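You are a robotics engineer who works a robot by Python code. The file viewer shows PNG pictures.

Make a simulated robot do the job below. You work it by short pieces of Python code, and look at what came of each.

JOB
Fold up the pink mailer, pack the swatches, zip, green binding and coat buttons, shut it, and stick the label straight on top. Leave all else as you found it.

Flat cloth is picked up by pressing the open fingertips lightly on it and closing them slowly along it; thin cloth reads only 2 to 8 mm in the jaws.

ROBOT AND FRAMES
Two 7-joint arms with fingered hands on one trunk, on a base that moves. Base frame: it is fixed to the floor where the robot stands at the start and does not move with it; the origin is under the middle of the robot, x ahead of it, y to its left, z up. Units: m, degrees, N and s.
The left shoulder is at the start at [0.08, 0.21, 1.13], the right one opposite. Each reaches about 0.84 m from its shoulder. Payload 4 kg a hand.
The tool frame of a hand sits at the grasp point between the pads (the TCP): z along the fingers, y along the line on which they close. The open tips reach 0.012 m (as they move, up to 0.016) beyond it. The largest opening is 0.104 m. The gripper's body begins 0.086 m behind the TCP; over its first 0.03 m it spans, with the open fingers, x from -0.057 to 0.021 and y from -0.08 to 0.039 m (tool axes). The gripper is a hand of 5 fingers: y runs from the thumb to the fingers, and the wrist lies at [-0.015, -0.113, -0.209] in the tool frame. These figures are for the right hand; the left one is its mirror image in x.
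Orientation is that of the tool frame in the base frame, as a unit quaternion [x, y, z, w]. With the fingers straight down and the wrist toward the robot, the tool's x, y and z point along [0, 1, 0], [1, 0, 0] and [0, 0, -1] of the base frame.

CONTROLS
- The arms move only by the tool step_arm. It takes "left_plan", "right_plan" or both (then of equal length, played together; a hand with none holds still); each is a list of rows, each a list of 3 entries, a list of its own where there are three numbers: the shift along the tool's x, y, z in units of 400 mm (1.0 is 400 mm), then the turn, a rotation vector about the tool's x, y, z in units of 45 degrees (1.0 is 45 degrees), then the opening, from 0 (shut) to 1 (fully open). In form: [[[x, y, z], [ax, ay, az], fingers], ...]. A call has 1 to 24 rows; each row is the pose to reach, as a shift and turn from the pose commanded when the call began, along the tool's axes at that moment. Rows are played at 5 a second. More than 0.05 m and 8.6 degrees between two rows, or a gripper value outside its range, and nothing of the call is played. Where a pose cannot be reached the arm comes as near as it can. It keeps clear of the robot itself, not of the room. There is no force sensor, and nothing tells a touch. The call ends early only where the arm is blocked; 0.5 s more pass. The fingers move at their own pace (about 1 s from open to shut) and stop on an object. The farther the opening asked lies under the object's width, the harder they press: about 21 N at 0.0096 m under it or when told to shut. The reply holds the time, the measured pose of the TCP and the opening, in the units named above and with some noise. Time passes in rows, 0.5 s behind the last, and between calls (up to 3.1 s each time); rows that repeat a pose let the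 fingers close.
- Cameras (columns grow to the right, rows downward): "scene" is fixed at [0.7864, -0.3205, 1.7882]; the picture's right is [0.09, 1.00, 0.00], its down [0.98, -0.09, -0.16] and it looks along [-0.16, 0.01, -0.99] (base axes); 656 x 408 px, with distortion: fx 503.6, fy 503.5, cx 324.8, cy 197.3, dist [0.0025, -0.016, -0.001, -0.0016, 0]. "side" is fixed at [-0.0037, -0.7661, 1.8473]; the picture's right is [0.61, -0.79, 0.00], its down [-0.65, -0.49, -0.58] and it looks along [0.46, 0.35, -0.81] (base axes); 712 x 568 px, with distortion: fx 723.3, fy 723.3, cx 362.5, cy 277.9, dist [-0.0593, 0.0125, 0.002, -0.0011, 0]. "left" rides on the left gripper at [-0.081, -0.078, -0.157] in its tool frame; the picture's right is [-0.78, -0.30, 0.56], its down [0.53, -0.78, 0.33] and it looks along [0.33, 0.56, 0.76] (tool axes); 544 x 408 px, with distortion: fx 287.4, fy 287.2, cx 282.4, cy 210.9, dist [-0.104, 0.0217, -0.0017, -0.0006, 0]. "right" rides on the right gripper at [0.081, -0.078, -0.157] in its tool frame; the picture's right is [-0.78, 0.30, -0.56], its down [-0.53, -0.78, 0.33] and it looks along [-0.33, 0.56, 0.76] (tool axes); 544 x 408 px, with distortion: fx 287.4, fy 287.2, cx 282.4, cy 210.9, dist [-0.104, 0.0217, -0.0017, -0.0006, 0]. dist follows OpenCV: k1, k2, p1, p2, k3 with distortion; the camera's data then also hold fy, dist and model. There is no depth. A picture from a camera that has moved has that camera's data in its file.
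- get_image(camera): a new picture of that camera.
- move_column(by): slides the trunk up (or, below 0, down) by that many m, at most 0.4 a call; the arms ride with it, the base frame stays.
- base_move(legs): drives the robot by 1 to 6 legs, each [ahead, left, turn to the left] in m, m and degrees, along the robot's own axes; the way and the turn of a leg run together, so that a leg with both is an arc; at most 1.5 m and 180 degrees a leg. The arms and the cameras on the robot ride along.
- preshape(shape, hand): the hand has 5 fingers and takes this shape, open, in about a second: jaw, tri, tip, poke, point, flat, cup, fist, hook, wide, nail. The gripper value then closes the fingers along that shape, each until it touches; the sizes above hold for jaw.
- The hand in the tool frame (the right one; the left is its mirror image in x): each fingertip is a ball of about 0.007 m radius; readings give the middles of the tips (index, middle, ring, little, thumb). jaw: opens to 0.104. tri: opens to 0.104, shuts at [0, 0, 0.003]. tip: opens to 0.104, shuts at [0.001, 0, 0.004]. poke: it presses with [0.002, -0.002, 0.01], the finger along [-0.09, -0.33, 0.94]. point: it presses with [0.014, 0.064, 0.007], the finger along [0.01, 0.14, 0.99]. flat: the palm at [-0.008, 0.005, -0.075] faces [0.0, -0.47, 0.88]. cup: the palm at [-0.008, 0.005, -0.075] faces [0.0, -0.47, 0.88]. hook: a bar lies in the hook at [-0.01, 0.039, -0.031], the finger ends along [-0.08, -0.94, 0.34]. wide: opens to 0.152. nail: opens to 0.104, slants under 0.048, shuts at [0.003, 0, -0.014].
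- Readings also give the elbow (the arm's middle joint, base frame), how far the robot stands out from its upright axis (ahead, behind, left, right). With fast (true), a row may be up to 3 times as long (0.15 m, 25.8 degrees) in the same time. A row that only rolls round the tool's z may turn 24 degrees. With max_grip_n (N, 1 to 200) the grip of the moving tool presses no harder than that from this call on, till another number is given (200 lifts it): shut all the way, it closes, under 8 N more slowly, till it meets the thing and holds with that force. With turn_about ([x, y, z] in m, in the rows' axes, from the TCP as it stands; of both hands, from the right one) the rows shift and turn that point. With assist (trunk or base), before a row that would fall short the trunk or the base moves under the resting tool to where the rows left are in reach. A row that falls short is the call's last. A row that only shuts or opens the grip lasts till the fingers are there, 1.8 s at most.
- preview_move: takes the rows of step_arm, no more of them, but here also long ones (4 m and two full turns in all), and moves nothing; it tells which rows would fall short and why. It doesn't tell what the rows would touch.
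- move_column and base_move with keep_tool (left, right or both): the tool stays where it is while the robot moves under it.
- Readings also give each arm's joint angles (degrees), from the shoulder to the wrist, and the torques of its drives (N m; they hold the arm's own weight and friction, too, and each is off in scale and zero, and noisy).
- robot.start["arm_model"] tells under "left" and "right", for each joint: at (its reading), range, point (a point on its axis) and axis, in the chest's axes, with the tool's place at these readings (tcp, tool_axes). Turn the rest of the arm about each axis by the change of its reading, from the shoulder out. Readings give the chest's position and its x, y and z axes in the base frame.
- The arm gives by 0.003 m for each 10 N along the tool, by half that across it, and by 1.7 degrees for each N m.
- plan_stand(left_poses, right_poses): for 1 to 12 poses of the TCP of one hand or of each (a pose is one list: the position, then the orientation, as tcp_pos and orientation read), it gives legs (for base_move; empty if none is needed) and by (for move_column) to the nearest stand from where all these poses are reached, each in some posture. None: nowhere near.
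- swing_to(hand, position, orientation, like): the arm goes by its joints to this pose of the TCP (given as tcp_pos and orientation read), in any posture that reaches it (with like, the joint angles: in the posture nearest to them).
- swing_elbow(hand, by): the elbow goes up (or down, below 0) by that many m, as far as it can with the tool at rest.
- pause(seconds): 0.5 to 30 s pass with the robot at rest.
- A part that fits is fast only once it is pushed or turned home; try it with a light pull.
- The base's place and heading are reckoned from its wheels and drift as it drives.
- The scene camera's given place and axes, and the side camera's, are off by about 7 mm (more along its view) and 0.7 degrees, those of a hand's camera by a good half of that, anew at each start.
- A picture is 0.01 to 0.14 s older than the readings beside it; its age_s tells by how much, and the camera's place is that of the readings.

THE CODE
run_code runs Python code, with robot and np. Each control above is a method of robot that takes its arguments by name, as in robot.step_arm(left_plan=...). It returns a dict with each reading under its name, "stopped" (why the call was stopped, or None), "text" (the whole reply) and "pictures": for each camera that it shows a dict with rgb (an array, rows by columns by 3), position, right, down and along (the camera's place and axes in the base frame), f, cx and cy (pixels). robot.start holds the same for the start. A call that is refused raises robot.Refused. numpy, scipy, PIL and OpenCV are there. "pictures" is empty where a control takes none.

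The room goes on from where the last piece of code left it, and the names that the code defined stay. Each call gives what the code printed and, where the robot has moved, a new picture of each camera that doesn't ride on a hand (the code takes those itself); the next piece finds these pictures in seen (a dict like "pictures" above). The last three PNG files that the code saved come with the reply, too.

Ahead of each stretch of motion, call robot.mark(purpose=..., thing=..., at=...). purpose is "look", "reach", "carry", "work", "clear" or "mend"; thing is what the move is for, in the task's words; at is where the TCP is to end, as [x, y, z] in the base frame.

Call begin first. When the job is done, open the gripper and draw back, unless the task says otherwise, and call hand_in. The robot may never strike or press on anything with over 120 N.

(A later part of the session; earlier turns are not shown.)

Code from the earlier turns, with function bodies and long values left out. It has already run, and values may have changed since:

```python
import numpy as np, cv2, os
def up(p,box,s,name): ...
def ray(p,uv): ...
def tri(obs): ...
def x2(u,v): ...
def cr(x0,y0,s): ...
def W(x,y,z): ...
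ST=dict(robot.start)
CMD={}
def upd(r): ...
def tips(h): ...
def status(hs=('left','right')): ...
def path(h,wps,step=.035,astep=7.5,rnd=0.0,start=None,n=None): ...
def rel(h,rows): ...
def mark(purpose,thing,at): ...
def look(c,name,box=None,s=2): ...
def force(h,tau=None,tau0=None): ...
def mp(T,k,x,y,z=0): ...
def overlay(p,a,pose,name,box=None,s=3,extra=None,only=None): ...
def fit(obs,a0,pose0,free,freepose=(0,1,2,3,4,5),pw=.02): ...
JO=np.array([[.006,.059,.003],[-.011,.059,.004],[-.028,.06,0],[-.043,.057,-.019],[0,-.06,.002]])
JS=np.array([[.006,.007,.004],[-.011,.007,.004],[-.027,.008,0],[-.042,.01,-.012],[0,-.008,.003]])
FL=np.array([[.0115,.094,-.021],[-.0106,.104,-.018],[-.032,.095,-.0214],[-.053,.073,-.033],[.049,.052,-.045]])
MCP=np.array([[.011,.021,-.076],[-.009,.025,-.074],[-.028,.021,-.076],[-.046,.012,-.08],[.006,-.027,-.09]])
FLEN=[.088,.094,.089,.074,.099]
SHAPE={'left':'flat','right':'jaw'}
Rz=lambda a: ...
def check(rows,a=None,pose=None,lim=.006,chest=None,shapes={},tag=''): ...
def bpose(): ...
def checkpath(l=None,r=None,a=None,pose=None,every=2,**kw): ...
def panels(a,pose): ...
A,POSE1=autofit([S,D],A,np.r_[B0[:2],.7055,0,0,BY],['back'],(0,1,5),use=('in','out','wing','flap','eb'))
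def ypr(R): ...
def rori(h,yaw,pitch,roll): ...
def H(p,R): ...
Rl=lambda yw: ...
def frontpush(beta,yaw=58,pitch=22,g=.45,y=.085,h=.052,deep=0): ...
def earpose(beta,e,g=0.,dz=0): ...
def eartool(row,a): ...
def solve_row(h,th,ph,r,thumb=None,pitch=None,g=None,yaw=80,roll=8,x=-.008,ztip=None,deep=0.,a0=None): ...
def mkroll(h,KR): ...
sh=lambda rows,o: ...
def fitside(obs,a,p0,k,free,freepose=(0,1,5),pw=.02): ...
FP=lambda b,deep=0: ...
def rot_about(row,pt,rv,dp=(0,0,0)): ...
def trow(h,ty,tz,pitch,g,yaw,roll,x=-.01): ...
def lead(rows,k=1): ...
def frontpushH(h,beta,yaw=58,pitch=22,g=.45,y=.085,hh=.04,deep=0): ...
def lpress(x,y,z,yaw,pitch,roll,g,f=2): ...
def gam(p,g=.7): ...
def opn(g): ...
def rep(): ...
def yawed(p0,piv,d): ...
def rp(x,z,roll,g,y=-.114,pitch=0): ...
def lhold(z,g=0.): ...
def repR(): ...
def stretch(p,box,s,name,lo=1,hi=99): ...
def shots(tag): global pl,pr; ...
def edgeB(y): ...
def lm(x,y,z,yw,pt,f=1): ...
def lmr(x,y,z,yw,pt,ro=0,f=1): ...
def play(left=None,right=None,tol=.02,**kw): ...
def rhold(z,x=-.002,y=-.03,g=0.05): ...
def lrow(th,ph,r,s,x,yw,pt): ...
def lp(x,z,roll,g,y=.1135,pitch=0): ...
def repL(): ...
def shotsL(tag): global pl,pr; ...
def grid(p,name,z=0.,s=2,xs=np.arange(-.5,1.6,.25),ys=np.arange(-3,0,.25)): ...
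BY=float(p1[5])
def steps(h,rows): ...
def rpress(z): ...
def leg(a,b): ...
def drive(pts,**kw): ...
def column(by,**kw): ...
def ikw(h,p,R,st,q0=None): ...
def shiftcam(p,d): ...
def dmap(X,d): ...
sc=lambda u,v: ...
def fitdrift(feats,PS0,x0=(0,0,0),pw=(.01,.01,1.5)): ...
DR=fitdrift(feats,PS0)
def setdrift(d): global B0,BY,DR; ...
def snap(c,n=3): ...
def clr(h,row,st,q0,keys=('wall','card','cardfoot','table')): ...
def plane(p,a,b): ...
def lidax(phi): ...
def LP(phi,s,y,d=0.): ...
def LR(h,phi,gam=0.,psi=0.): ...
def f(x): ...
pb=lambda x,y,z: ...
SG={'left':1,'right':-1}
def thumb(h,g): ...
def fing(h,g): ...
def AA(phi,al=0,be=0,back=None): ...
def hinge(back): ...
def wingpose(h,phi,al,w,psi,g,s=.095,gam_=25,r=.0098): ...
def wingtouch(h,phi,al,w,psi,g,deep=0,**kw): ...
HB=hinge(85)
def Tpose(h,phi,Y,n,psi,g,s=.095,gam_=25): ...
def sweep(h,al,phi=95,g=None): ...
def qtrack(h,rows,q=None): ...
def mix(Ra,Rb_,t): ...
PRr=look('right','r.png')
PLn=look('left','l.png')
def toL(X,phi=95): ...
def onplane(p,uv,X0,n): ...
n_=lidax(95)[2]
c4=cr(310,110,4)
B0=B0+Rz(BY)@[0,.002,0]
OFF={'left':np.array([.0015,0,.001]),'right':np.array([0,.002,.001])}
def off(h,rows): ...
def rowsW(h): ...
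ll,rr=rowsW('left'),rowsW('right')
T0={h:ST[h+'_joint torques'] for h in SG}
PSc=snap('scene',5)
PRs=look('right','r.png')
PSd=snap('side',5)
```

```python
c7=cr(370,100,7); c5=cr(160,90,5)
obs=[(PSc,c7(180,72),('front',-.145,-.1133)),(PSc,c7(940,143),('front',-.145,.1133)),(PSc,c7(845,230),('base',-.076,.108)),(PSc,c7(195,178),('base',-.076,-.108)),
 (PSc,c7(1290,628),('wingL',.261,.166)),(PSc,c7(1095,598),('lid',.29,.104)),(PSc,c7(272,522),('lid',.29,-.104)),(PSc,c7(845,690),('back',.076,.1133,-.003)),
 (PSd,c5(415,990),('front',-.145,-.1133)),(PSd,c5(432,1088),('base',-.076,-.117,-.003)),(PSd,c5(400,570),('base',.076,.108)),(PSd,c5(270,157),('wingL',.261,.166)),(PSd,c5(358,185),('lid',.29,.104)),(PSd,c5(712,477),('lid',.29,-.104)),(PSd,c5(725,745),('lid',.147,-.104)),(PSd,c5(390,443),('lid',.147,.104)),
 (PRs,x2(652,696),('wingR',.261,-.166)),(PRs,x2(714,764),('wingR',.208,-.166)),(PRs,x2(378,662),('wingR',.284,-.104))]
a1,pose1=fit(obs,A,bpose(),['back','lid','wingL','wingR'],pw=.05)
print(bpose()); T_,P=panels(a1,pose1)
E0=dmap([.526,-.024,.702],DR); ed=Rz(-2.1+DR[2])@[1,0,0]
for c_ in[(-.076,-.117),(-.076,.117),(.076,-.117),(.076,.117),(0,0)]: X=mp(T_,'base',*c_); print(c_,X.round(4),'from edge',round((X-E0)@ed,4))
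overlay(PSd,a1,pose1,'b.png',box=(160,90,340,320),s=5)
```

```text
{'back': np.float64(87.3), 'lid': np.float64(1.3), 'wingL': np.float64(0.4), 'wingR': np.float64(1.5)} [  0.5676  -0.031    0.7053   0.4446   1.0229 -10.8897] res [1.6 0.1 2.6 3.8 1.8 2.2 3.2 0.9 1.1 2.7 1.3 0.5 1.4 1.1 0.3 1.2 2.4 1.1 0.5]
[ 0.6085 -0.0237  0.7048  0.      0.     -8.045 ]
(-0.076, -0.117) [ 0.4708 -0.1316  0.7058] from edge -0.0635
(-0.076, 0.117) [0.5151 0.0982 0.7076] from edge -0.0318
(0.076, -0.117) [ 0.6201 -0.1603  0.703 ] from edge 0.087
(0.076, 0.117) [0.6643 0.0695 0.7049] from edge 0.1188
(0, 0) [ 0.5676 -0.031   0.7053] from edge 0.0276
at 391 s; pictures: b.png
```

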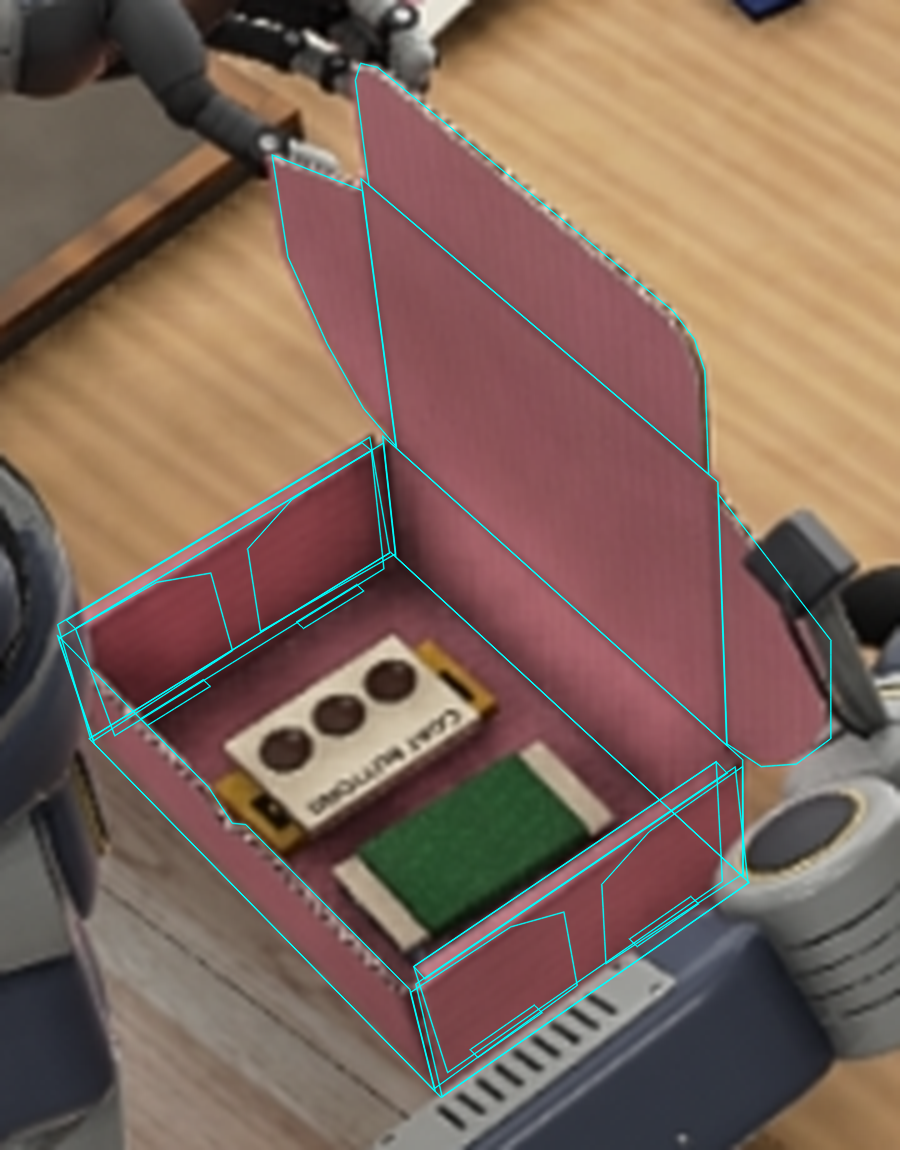

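```python
B0=np.array([.5676,-.031,.7048]); BY=-10.9; A['back']=87.3; HB=hinge(87.3); PH=91.4
st=np.r_[ST['chest position'],ST['robot x, y, heading'][2]]
TRI_O=np.array([[.0101,.0581,.0032],[-.009,.0596,.0041],[-.0246,-.0067,-.064],[-.0371,-.0068,-.0686],[.0004,-.059,.0025]])
def tooltips(h,g,shape=None):
    sh_=shape or SHAPE[h]
    t=FL.copy() if sh_=='flat' else JS+(JO-JS)*g
    if sh_=='tri': t=t.copy(); t[0,0]=.009; t[1,0]=-.0085; t[2:4]=TRI_O[2:4]
    if h=='left': t=t*[-1,1,1]
    return t
def handS(h,g,shape=None):
    shape=shape or SHAPE[h]; t=tooltips('right',g,shape); S=[];N=[]
    for i in range(5):
        a,b=MCP[i],t[i]; c=np.linalg.norm(b-a); sag=np.sqrt(max(3*c*(FLEN[i]-c)/8,1e-6)); u=(b-a)/c
        if i==4: sag*=.75
        n=np.cross(u,[1,0,0]); n/=np.linalg.norm(n); n=n*(1 if i<4 else -1)
        if shape=='tri' and i in(2,3): sag=.032
        for s in np.linspace(0,1,8):
            S.append(np.r_[a+(b-a)*s+n*sag*4*s*(1-s),(.0095-.002*s) if i<4 else (.016-.008*s**.7)]); N.append(['index','middle','ring','little','thumb'][i]+('Tip' if s==1 else ''))
    for i in range(4):
        for s in np.linspace(0,1,4):
            S.append(np.r_[(MCP[i]+[0,-.004,-.003])*(1-s)+s*np.array([-.015+(MCP[i][0]+.017)*.5,-.035,-.112]),.013+.006*s]);N.append('palm')
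    w=np.array([-.015,-.113,-.209]);b=np.array([-.015,-.052,-.129])
    for s,r in((0,.032),(.33,.036),(.66,.04),(1,.052)): S.append(np.r_[b+(w-b)*s,r]);N.append('wrist')
    cam=np.array([.081,-.078,-.157]); S.append(np.r_[cam,.021]);N.append('cam')
    for s in(.25,.45,.65): S.append(np.r_[cam*(1-s)+s*np.array([-.015,-.075,-.16]),.009]);N.append('cam')
    S=np.array(S)
    if h=='left': S[:,0]*=-1
    return S,N
SHAPE['right']='tri'
def HR(h,turn,gam_): return Rz(SG[h]*turn)@LR(h,90,gam_,0)
def pinchW(h,phi,al,turn,g,gam_=35,w=.042,s=.098,dn=0):
    a=np.radians(al); r=.0014
    return [LP(phi,s,SG[h]*(.104+w*np.cos(a)+r*np.sin(a)),-w*np.sin(a)+r*np.cos(a)+dn)-HR(h,turn,gam_)@[0,0,.003],HR(h,turn,gam_),g]
def padW(h,phi,al,turn,g,gam_=35,w=.04,s=.098):
    a=np.radians(al); r=.0028+.007; R=HR(h,turn,gam_)
    return [LP(phi,s,SG[h]*(.104+w*np.cos(a)+r*np.sin(a)),-w*np.sin(a)+r*np.cos(a))-R@fing(h,g),R,g]
print(toL(tips('left')[4],PH),toL(tips('right')[4],PH))
keep=(B0.copy(),BY); B0=np.array([.635,-.02,.7048]); BY=-3.
tri2={'left':'tri','right':'tri'}
for tag,f,a in [('a0',lambda h:pinchW(h,PH,0,28,0),AA(PH,0)),('a25',lambda h:pinchW(h,PH,25,60,0),AA(PH,25)),('a60',lambda h:pinchW(h,PH,60,60,0),AA(PH,60)),('a100',lambda h:padW(h,PH,100,60,.25),AA(PH,100)),
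   ('p65',lambda h:padW(h,65,100,60,.25,32),AA(65,100)),('p50',lambda h:padW(h,50,100,60,.25,30),AA(50,100)),('p35',lambda h:padW(h,35,100,60,.25,28),AA(35,100))]:
    rows={h:f(h) for h in SG}; check(rows,a,bpose(),lim=.012,shapes=tri2,tag=tag)
    print('     ',[ikw(h,rows[h][0],rows[h][1],st,ST[h+'_joint angles'])[0].astype(int).tolist() for h in SG])
B0,BY=keep
```

```text
[0.0976 0.1599 0.019 ] [ 0.0968 -0.1218  0.0317]
a0 l/wingL:middleTip-4,thumbTip-2,indexTip-0,middle+3 | r/wingR:middleTip-4,thumbTip-2,indexTip-0,middle+3 | hands thumbTip-thumbTip 268
      [[7, 3, 2, 104, 33, -52, 31], [-59, 4, 72, 105, 32, -54, 28]]
a25 l/wingL:middleTip-5,thumbTip-3,indexTip+0,middle+0 | r/wingR:middleTip-5,thumbTip-3,indexTip+0,middle+0 | hands wrist-wrist 168
      [[0, -5, -17, 111, -35, -51, 103], [-67, -8, 44, 112, -35, -57, 113]]
a60 l/wingL:indexTip-2,middleTip-2,thumbTip-1,thumb+5 | r/wingR:indexTip-2,middleTip-2,thumbTip-1,thumb+5 | hands wrist-wrist 135
      [[0, -8, -21, 113, -40, -53, 107], [-68, -11, 38, 114, -39, -61, 119]]
a100 l/wingL:indexTip-5,middleTip+2,index+7 | r/wingR:indexTip-5,middleTip+2,index+7 | hands wrist-wrist 61
      [[-8, -7, -24, 113, -47, -60, 116], [-77, -9, 38, 113, -45, -68, 124]]
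p65 l/wingL:indexTip-5,middleTip+2,index+6 | r/wingR:indexTip-5,middleTip+2,index+6 | hands wrist-wrist 66
      [[1, -21, -31, 113, -59, -48, 126], [-74, -19, 24, 113, -53, -69, 143]]
p50 l/wingL:indexTip-5,middleTip+2,index+6 | r/wingR:indexTip-5,middleTip+2,index+6 | hands wrist-wrist 70
      [[-6, -24, -25, 110, -68, -44, 138], [-75, -23, 20, 110, -58, -69, 153]]
p35 l/wingL:indexTip-5,middleTip+2,index+6 | l/outL:middleTip+12 | l/ribL:middleTip+8 | l/inL:middleTip+9 | r/wingR:indexTip-5,middleTip+2,index+6 | r/outR:middleTip+10 | r/ribR:middleTip+7 | r/inR:middleTip+9 | hands wrist-wrist 73
      [[46, -47, -39, 105, 54, 4, -10], [-79, -25, 19, 105, -62, -70, 164]]
at 391 s; pictures: none, as the robot has not moved
```

```python
def TC(h,Y,n,turn,g,s=.098,gam_=35): return [LP(PH,s,SG[h]*Y,n),HR(h,turn,gam_),g]
def around(h):
    c=toL(CMD[h][0],PH); dy=.004*(h=='left')
    return path(h,[[LP(PH,c[0],c[1]+SG[h]*.02,c[2]+.004),None,None],TC(h,.213+dy,.05,26,.5,gam_=30),TC(h,.212+dy,.01,28,.5),TC(h,.203+dy,0,28,.5)],rnd=.7,step=.022)
ll,rr=around('left'),around('right'); print(len(ll),len(rr)); checkpath(ll,rr,AA(PH),bpose(),lim=.01,every=1)
keep=(B0.copy(),BY); first={h:[TC(h,.146,0,28,.5)] for h in SG}
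B0=np.array([.655,-.02,.7048]); BY=-3.
seqs={h:first[h]+[pinchW(h,PH,0,28,0),pinchW(h,PH,12,44,0),pinchW(h,PH,25,58,0),pinchW(h,PH,60,58,0),padW(h,PH,100,55,.25)]+[padW(h,f,100,55,.25,g_) for f,g_ in((80,34),(65,32),(50,30),(35,28))] for h in SG}
B0,BY=keep
for h,r in(('left',ll),('right',rr)):
    print(qtrack(h,r+seqs[h])[len(r)-1:]); print(robot.preview_move(**{h+'_plan':rel(h,r[1::2]+seqs[h])})['text'][:330])
```

```text
5 7
0 r/wingR:thumb+5 | hands thumbTip-thumbTip 304
1 r/wingR:thumb+8 | hands thumbTip-thumbTip 335
2 hands thumbTip-thumbTip 358
3 hands thumbTip-thumbTip 372
4 hands thumbTip-thumbTip 370
5 hands thumbTip-thumbTip 367
6 hands thumbTip-thumbTip 358
[[15, 1, 7, 105, 48, -65, 13], [9, -4, 0, 109, 40, -56, 23], [8, 6, 0, 100, 33, -52, 31], [3, 0, -5, 107, 2, -44, 65], [-3, -2, -12, 108, -29, -50, 99], [-5, -5, -14, 111, -34, -52, 103], [-8, -6, -18, 112, -38, -54, 106], [-8, -11, -18, 113, -41, -50, 110], [-8, -17, -19, 112, -48, -44, 118], [-7, -22, -19, 110, -57, -37, 128], [-6, -25, -19, 105, -69, -31, 142]]
every row is in reach
left fingertips at the last pose, as now bent (base frame): [[0.646, 0.096, 0.805], [0.64, 0.101, 0.79], [0.632, 0.108, 0.778], [0.618, 0.121, 0.769], [0.602, 0.045, 0.8]]
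[[-35, -29, 46, 119, 43, -38, 42], [-30, -25, 31, 121, 23, -37, 55], [-22, 6, 33, 101, 31, -53, 29], [-28, -2, 25, 108, 0, -44, 68], [-34, -3, 17, 109, -31, -51, 102], [-36, -5, 14, 111, -36, -54, 108], [-39, -6, 10, 112, -39, -57, 111], [-40, -10, 8, 113, -43, -56, 118], [-41, -16, 5, 113, -50, -52, 128], [-41, -21, 3, 110, -58, -49, 140], [-41, -23, 2, 105, -66, -46, 152]]
every row is in reach
right fingertips at the last pose, as now bent (base frame): [[0.636, -0.135, 0.806], [0.629, -0.139, 0.791], [0.557, -0.137, 0.804], [0.546, -0.142, 0.797], [0.596, -0.081, 0.799]]
at 391 s; pictures: scene, side
```

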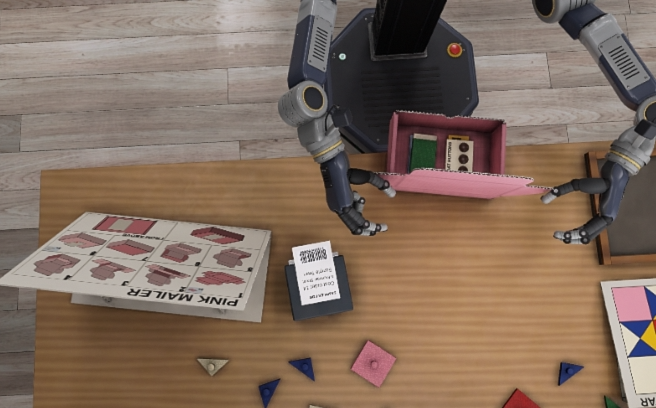

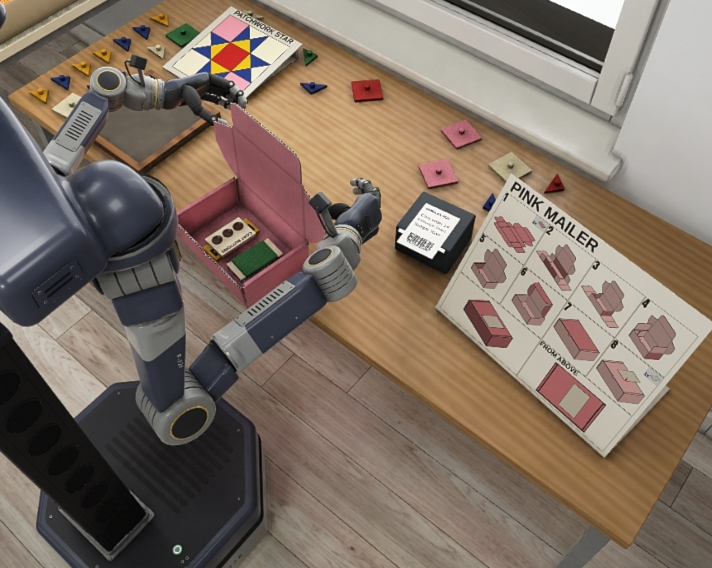

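```python
mark('mend','pink mailer',rr[-1][0])
n=max(len(ll),len(rr)); ll=path('left',ll,n=n,step=.02)
play(left=ll,right=rr)
upd(robot.preshape(shape='tri',hand='left')); CMD['left'][2]=1.; SHAPE['left']='tri'
status(); print(ST['left_fingertips'])
PSc=snap('scene',5); overlay(PSc,AA(PH),bpose(),'a.png',box=(310,100,656,280),s=4,extra=np.r_[tips('left'),tips('right')],only=('wing','lid','flap','front'))
PRs=snap('right'); PLo=snap('left'); overlay(PRs,AA(PH),bpose(),'r.png',s=2,only=('wing','lid','flap')); overlay(PLo,AA(PH),bpose(),'l.png',s=2,only=('wing','lid','flap'))
```

```text
t 394.6 stopped None chest [0.1846, -0.0002, 1.1791]
left tcp [0.6836 0.1581 0.8728] B [0.0781 0.2076 0.168 ] err mm [-3.4  1.3 -0.9] ang [-0.   0.1 -0. ] w 0.0998
   q [14.4, 0.4, 7.8, 105.6, 48.8, -65.1, 12.8] tau [-0.25, 6.05, -0.13, 6.01, 0.81, 0.7, -0.02] elbow [0.2582, 0.1991, 0.878]
right tcp [ 0.6073 -0.2456  0.8718] B [ 0.0796 -0.2032  0.167 ] err mm [-2.2  0.2 -1.9] ang [ 0.1  0.2 -0.1] w 0.0517
   q [-34.2, -29.6, 45.9, 119.0, 44.5, -37.6, 40.9] tau [0.0, -0.14, 2.76, 5.73, 0.27, 0.81, 0.0] elbow [0.1105, -0.2865, 0.9262]
[[-0.0089, 0.0577, 0.0034], [0.0085, 0.0582, 0.0042], [0.0249, -0.0076, -0.0526], [0.0358, -0.0103, -0.0562], [-0.0001, -0.0575, 0.0013]]
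at 395 s; pictures: scene, side, a.png, r.png, l.png
```

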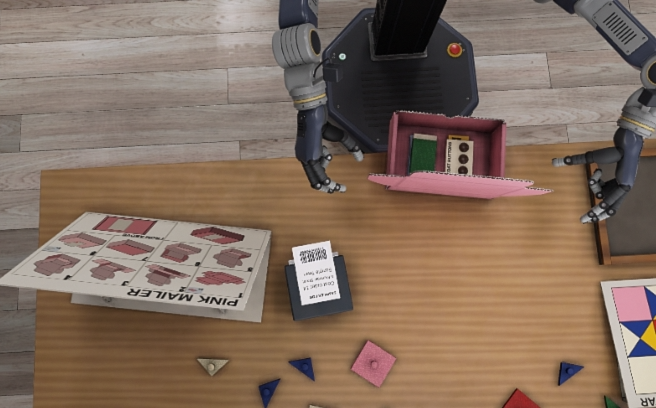

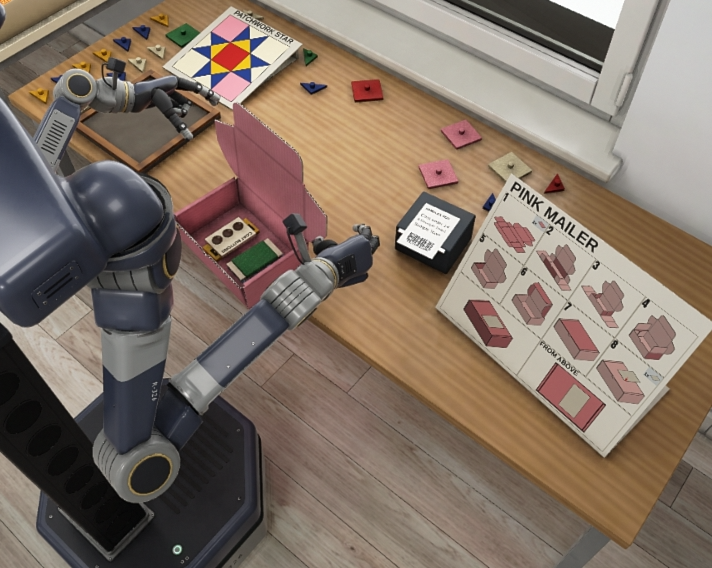

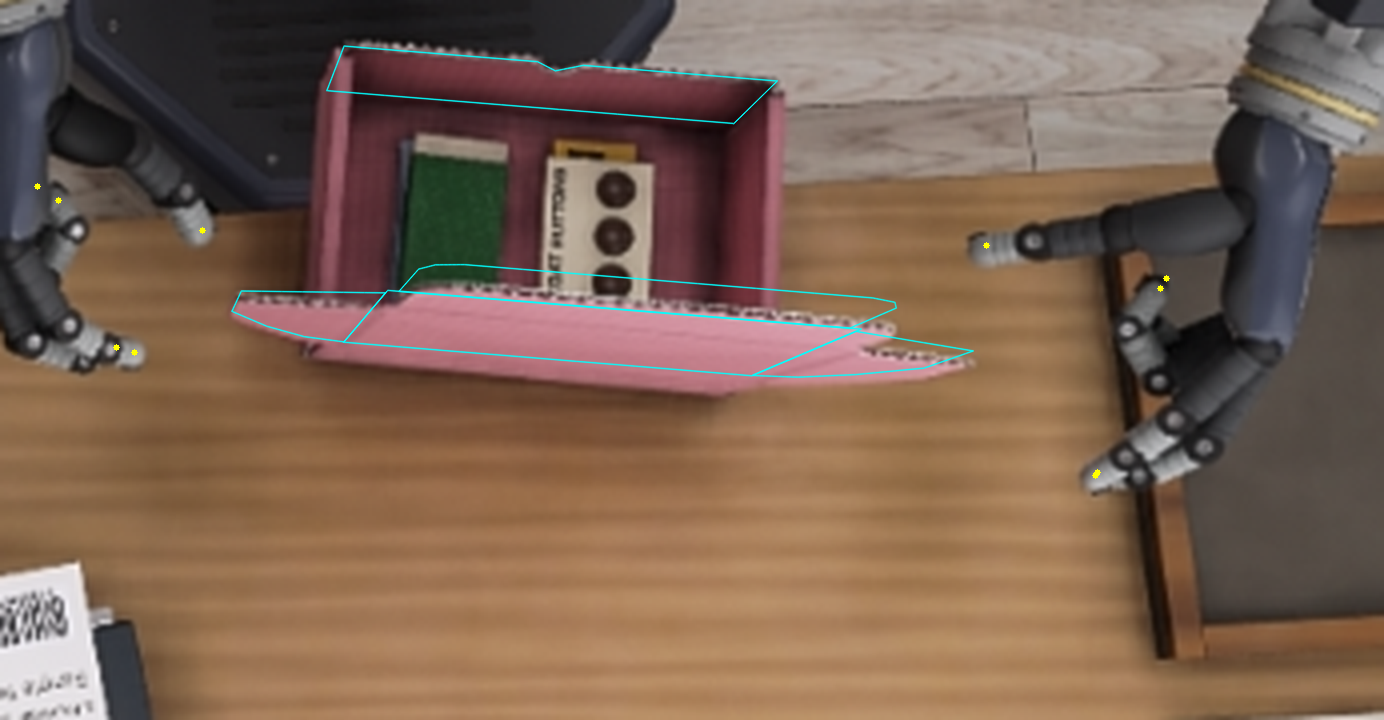

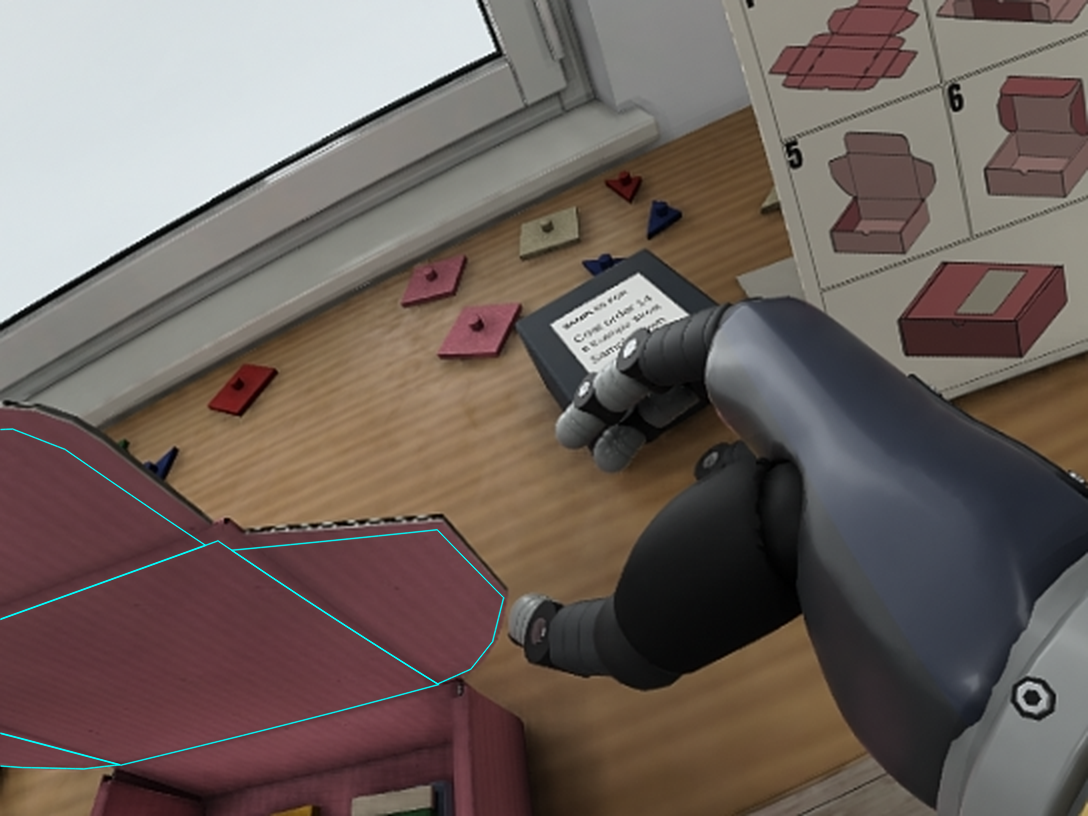

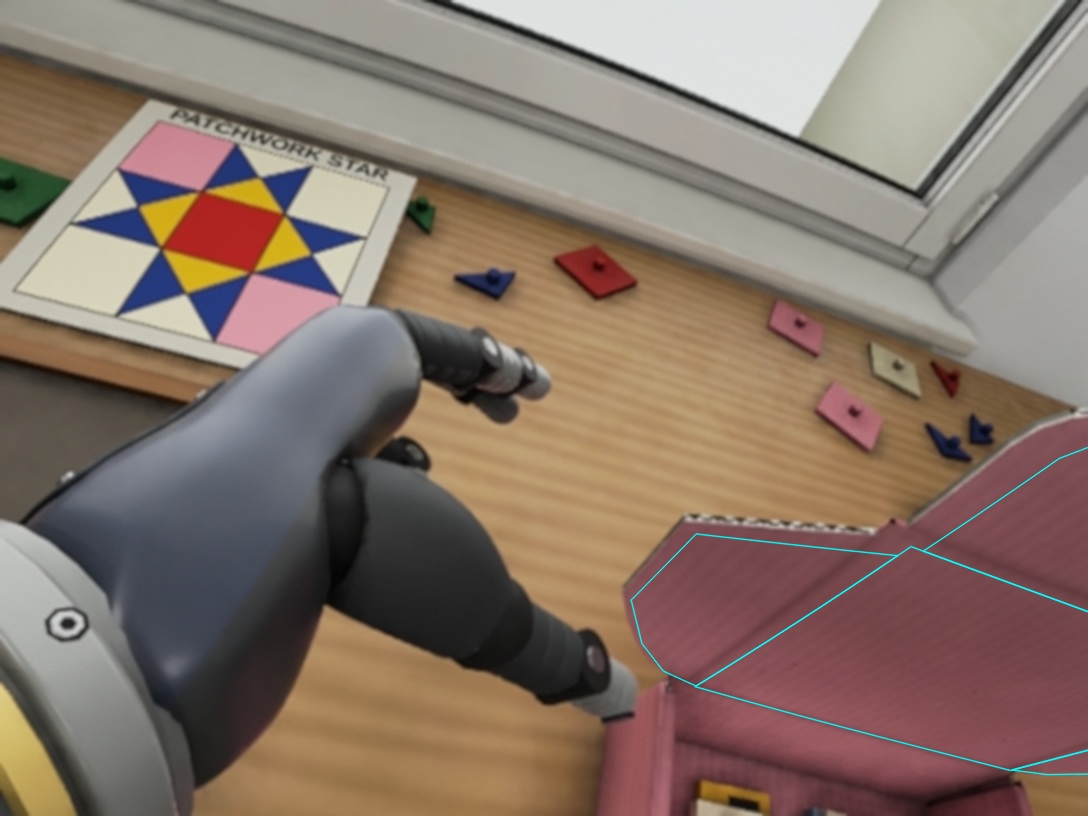

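```python
PH=93.8
def tc(h,Y,g): r=TC(h,Y+.003*(h=='left'),.002,28,g); r[0]=r[0]+[.002,0,.001]; return r
ll=[tc('left',Y,g) for Y,g in((.185,.55),(.165,.45),(.150,.4),(.146,.35))]; rr=[tc('right',Y,g) for Y,g in((.185,.5),(.165,.45),(.150,.4),(.146,.35))]
ll+=[[ll[-1][0],ll[-1][1],0.]]; rr+=[[rr[-1][0],rr[-1][1],0.]]
mark('mend','pink mailer',rr[-1][0])
T0={h:ST[h+'_joint torques'] for h in SG}
play(left=ll,right=rr,max_grip_n=15)
status(); print(ST['left_fingertips'],ST['right_fingertips'])
PSc=snap('scene',5); overlay(PSc,AA(PH),bpose(),'a.png',box=(310,100,656,280),s=4,extra=np.r_[tips('left'),tips('right')],only=('wing','lid','flap','front'))
PRs=look('right','r.png'); PLo=look('left','l.png')
```

```text
t 398.1 stopped None chest [0.1843, -0.0001, 1.1791]
left tcp [0.6828 0.098  0.8735] B [0.0887 0.1485 0.1687] err mm [-1.2 -0.7 -0.9] ang [-0.1  0.3 -0.1] w 0.0
   q [8.0, -2.4, 1.3, 108.4, 40.5, -56.7, 22.9] tau [1.03, 5.58, 1.13, 5.83, 0.02, 1.08, -0.06] elbow [0.2385, 0.2045, 0.8839]
right tcp [ 0.6271 -0.1907  0.8724] B [ 0.0886 -0.1456  0.1676] err mm [-1.1  0.3 -2. ] ang [0.3 0.2 0.2] w 0.002
   q [-29.9, -22.6, 31.9, 119.9, 24.7, -38.5, 53.3] tau [1.11, 0.81, 3.39, 6.21, -0.12, 1.14, 0.02] elbow [0.1322, -0.2638, 0.9077]
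[[-0.0083, 0.0011, 0.0032], [0.0088, 0.0037, 0.0018], [0.0243, -0.0073, -0.0615], [0.0358, -0.0066, -0.0671], [0.0003, -0.0115, 0.0032]] [[0.0077, 0.0032, 0.003], [-0.0094, 0.0067, 0.0034], [-0.0241, -0.0062, -0.0599], [-0.0367, -0.0071, -0.0661], [0.0002, -0.0085, 0.0022]]
at 398 s; pictures: scene, side, a.png, r.png, l.png
```

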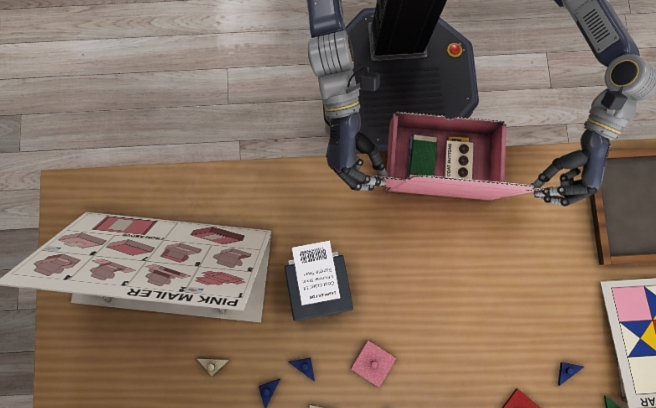

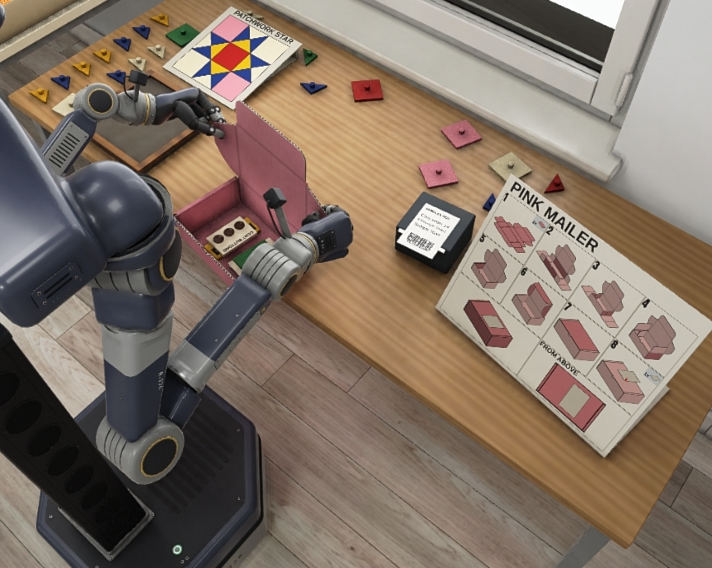

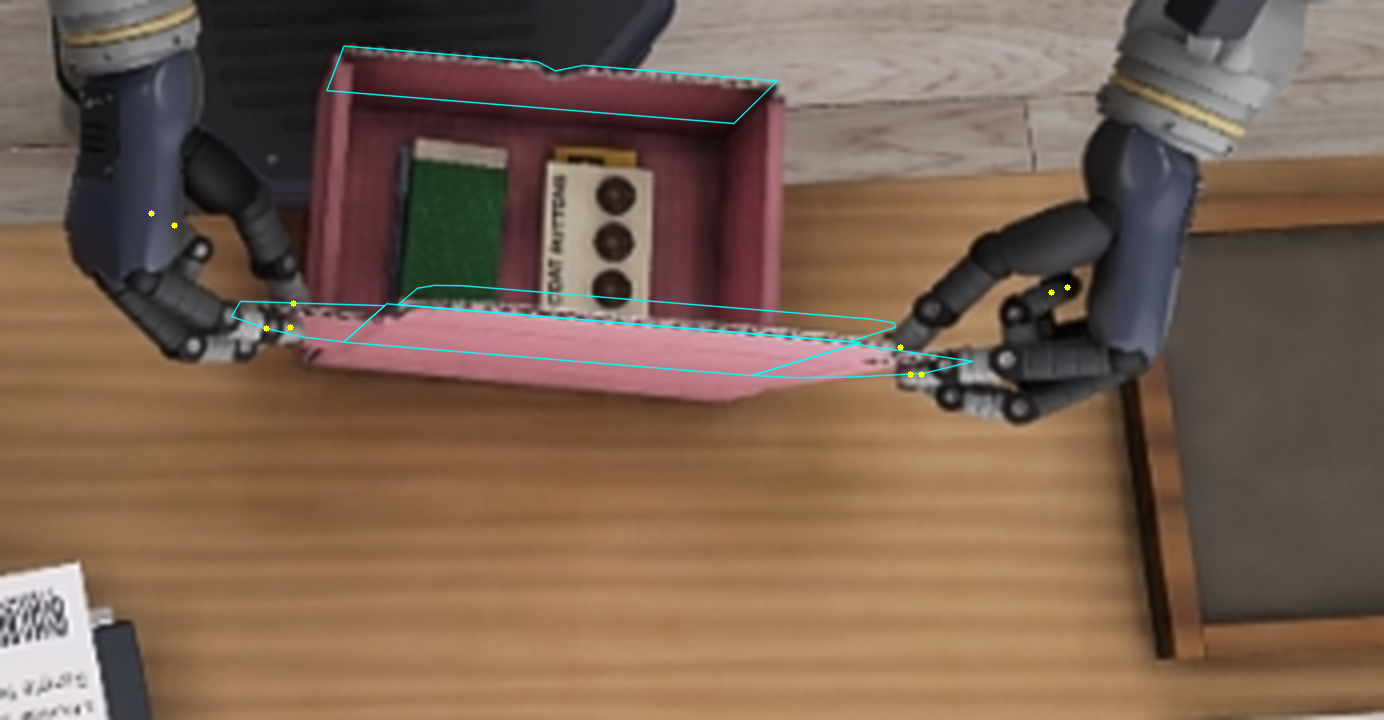

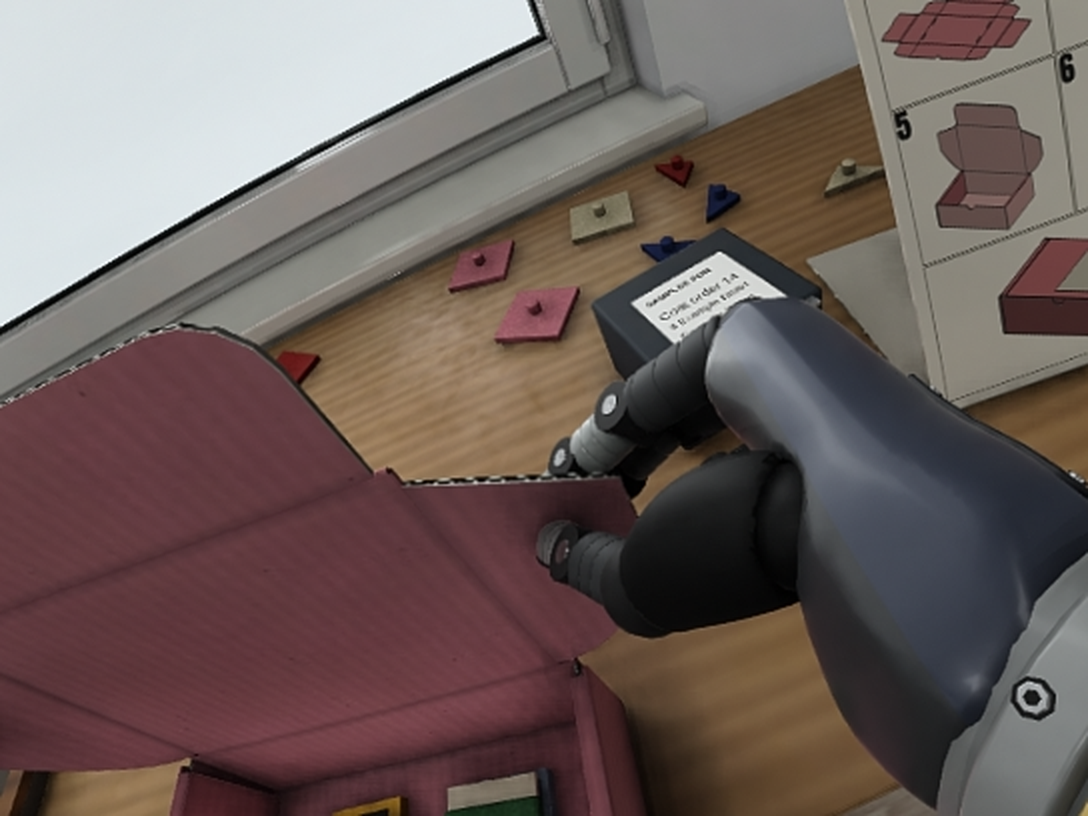

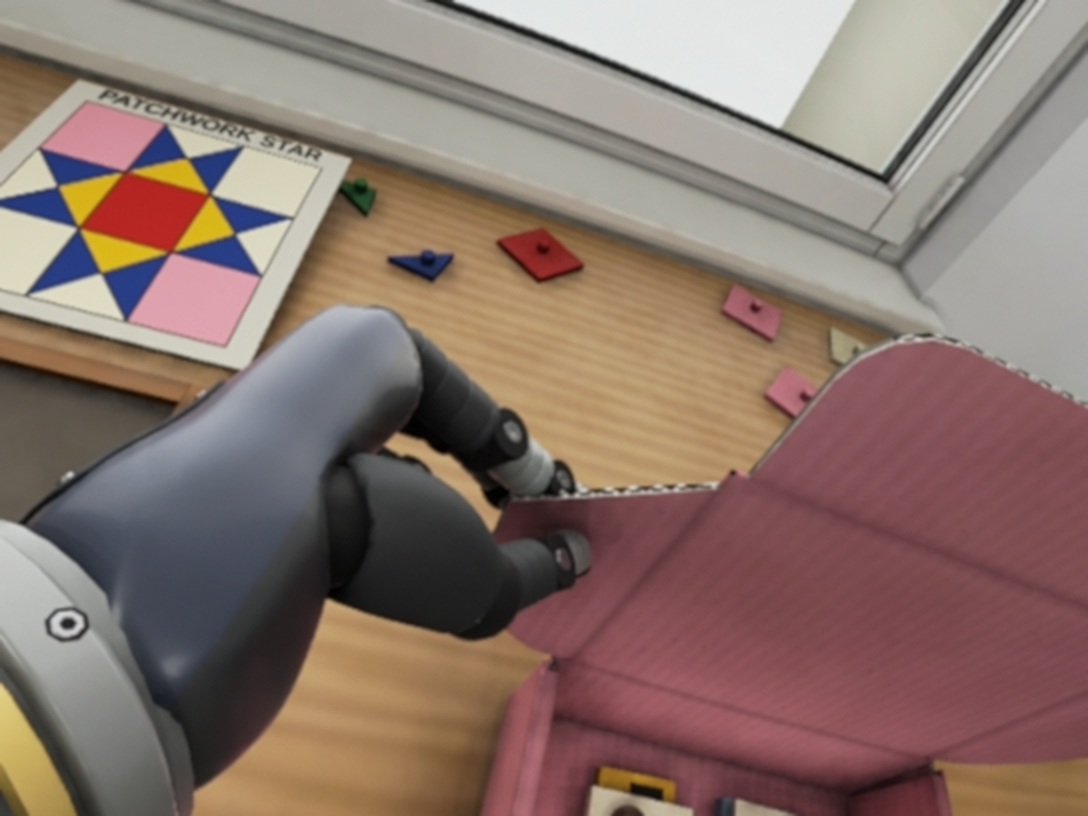

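```python
Bn=np.array([.652,-.02,.7048]); BYn=-3.
def moved(row,t):
    R=Rz((BYn-BY)*t); return [B0+(Bn-B0)*t+R@(row[0]-B0),R@row[1],row[2]]
ts=[.08,.22,.39,.57,.75,.9,1]
ll=[moved(CMD['left'],t) for t in ts]; rr=[moved(CMD['right'],t) for t in ts]
mark('mend','pink mailer',rr[-1][0])
play(left=ll,right=rr)
B0=Bn.copy(); BY=BYn
status()
PSc=snap('scene',5); overlay(PSc,AA(PH),bpose(),'a.png',box=(310,120,656,300),s=4,extra=np.r_[tips('left'),tips('right')],only=('wing','lid','flap','front','out'))
PRs=look('right','r.png'); PLo=look('left','l.png')
```

```text
t 400.1 stopped None chest [0.1865, 0.0002, 1.1789]
left tcp [0.7483 0.125  0.8746] B [0.0886 0.1498 0.1698] err mm [-1.2  0.5  0.2] ang [-0.3  0.5 -0.3] w 0.0
   q [7.7, 7.1, 1.5, 99.4, 33.7, -52.7, 30.5] tau [1.39, 7.32, 1.43, 6.27, -0.08, 1.46, -0.03] elbow [0.2874, 0.2072, 0.8795]
right tcp [ 0.7335 -0.1694  0.8727] B [ 0.0892 -0.1449  0.1679] err mm [-0.6  0.7 -1.7] ang [0.  0.4 0.3] w 0.0012
   q [-30.6, 7.6, 42.3, 100.5, 30.5, -53.4, 27.9] tau [1.25, 3.77, 1.51, 6.39, 0.04, 1.03, -0.01] elbow [0.27, -0.1911, 0.882]
at 400 s; pictures: scene, side, a.png, r.png, l.png
```

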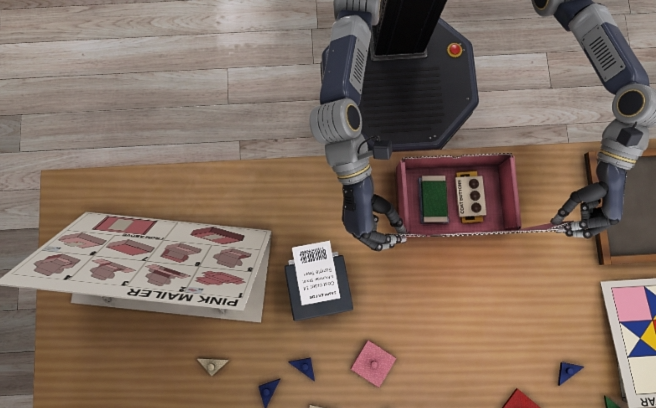

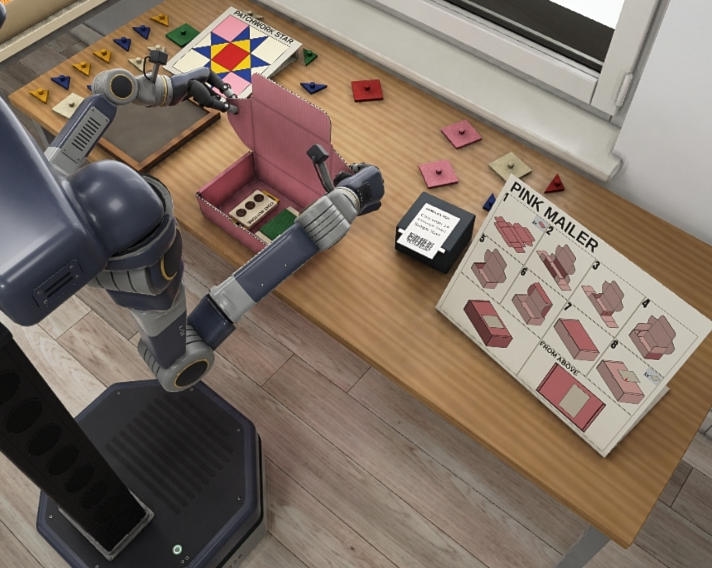

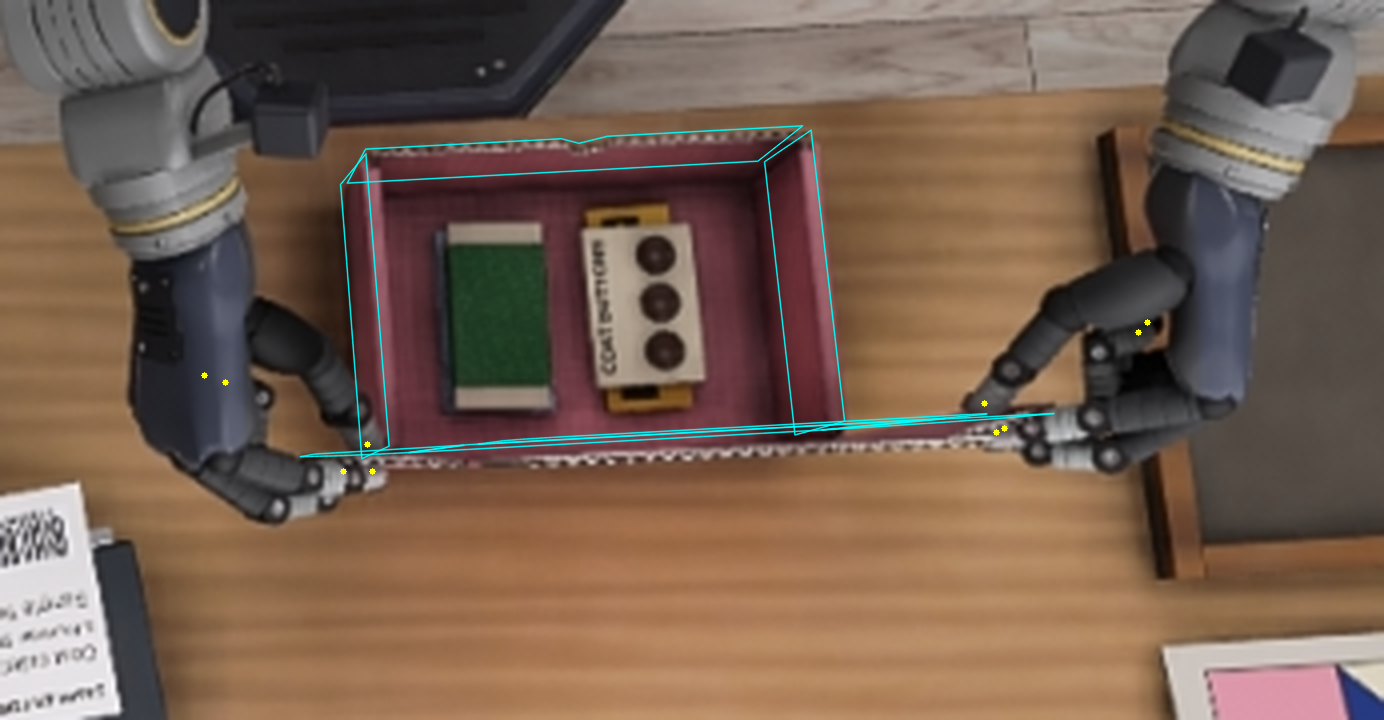

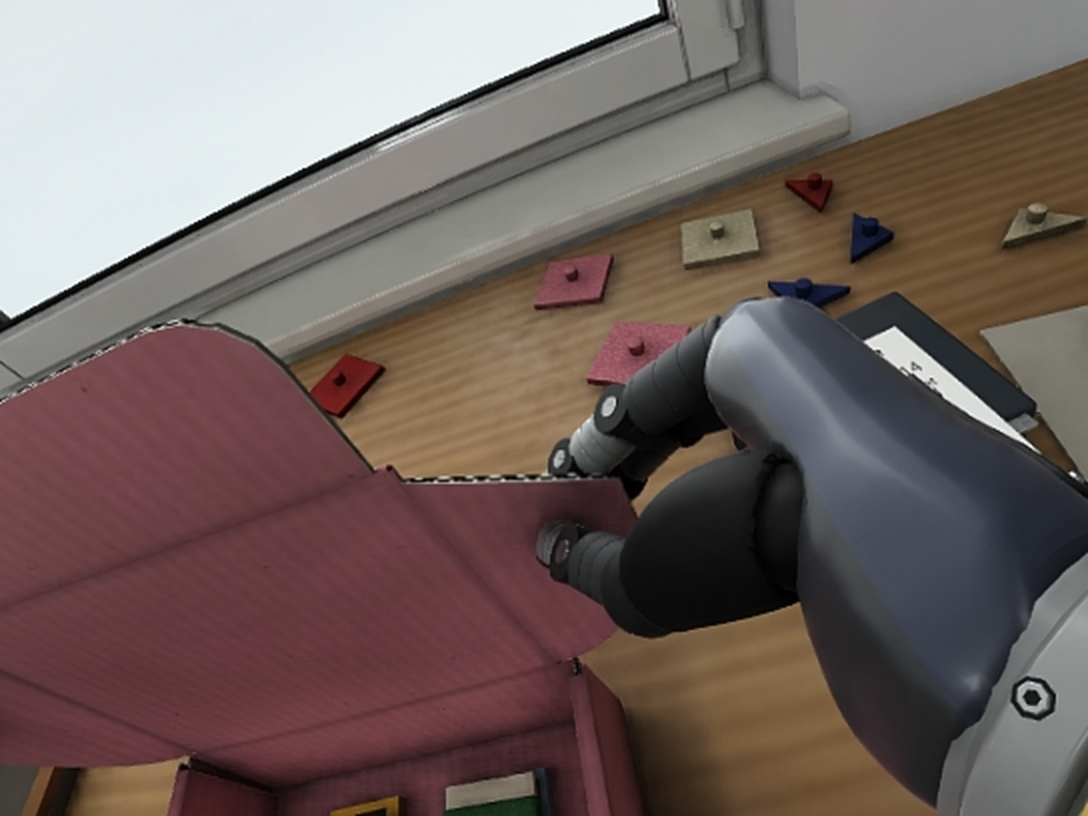

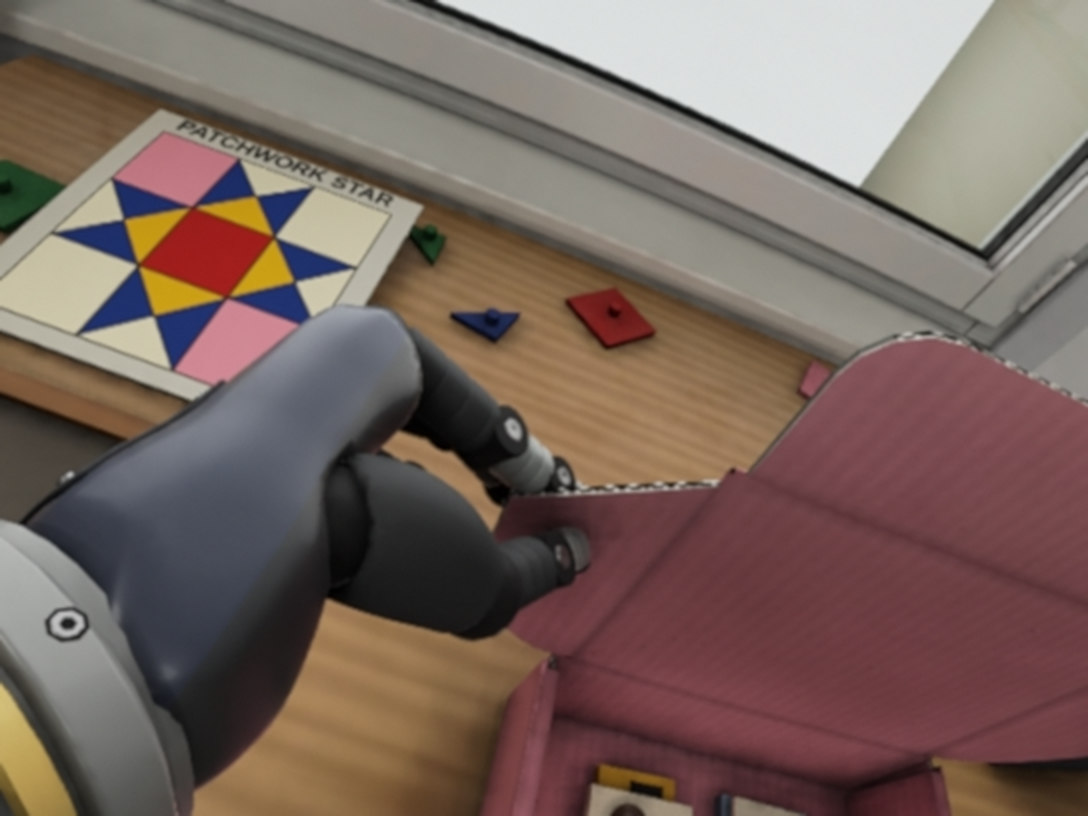

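```python
B0=B0+[.004,.002,0]; A['back']=86; HB=hinge(86); PH=94.5
OFF={h:CMD[h][0]-pinchW(h,PH,10,28,0)[0] for h in SG}; print({h:(OFF[h]*1000).round(1) for h in SG})
plan=[(14,34),(19,41),(25,48),(33,54),(43,57),(52,57),(60,57)]
def rowsP(h): return [[pinchW(h,PH,a,t,0)[0]+OFF[h],pinchW(h,PH,a,t,0)[1],0.] for a,t in plan]
ll,rr=rowsP('left'),rowsP('right'); print(steps('left',ll),steps('right',rr))
mark('work','pink mailer',rr[-1][0])
play(left=ll,right=rr)
status(); print(ST['left_fingertips'],ST['right_fingertips'])
PSc=snap('scene',5); overlay(PSc,AA(PH,60),bpose(),'a.png',box=(310,120,656,300),s=4,extra=np.r_[tips('left'),tips('right')],only=('wing','lid','front'))
PRs=look('right','r.png'); PLo=look('left','l.png')
```

```text
{'left': array([ 4.3, -0.8, -1.1]), 'right': array([ 4.3, -0.3, -1.1])}
(np.float64(0.007), np.float64(7.0)) (np.float64(0.007), np.float64(7.0))
t 401.9 stopped None chest [0.1861, 0.0002, 1.1789]
left tcp [0.7144 0.1112 0.8752] B [0.0516 0.1321 0.1704] err mm [-3.5  5.3 -1.5] ang [-0.1  0.3  0.5] w 0.0
   q [-6.6, -3.4, -10.6, 109.7, -31.1, -50.7, 100.5] tau [-3.03, 4.99, -2.75, 6.87, 0.19, 1.49, -0.01] elbow [0.2374, 0.2161, 0.8807]
right tcp [ 0.7039 -0.1533  0.8743] B [ 0.0549 -0.1326  0.1695] err mm [-0.7 -5.  -2.4] ang [-0.2  0.3 -0.4] w 0.0016
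   q [-46.8, -3.7, 26.7, 109.4, -33.6, -53.2, 105.7] tau [-2.08, 3.54, -2.99, 6.6, 0.11, 1.3, 0.04] elbow [0.2243, -0.2359, 0.8786]
[[-0.0076, 0.0034, 0.0032], [0.0086, 0.0041, 0.0027], [0.025, -0.0046, -0.0656], [0.0368, -0.0051, -0.0697], [0.0, -0.0089, 0.0018]] [[0.0087, 0.0038, 0.0043], [-0.009, 0.0063, 0.0034], [-0.0254, -0.005, -0.066], [-0.0371, -0.0052, -0.0696], [-0.0002, -0.0075, 0.0024]]
at 402 s; pictures: scene, side, a.png, r.png, l.png
```

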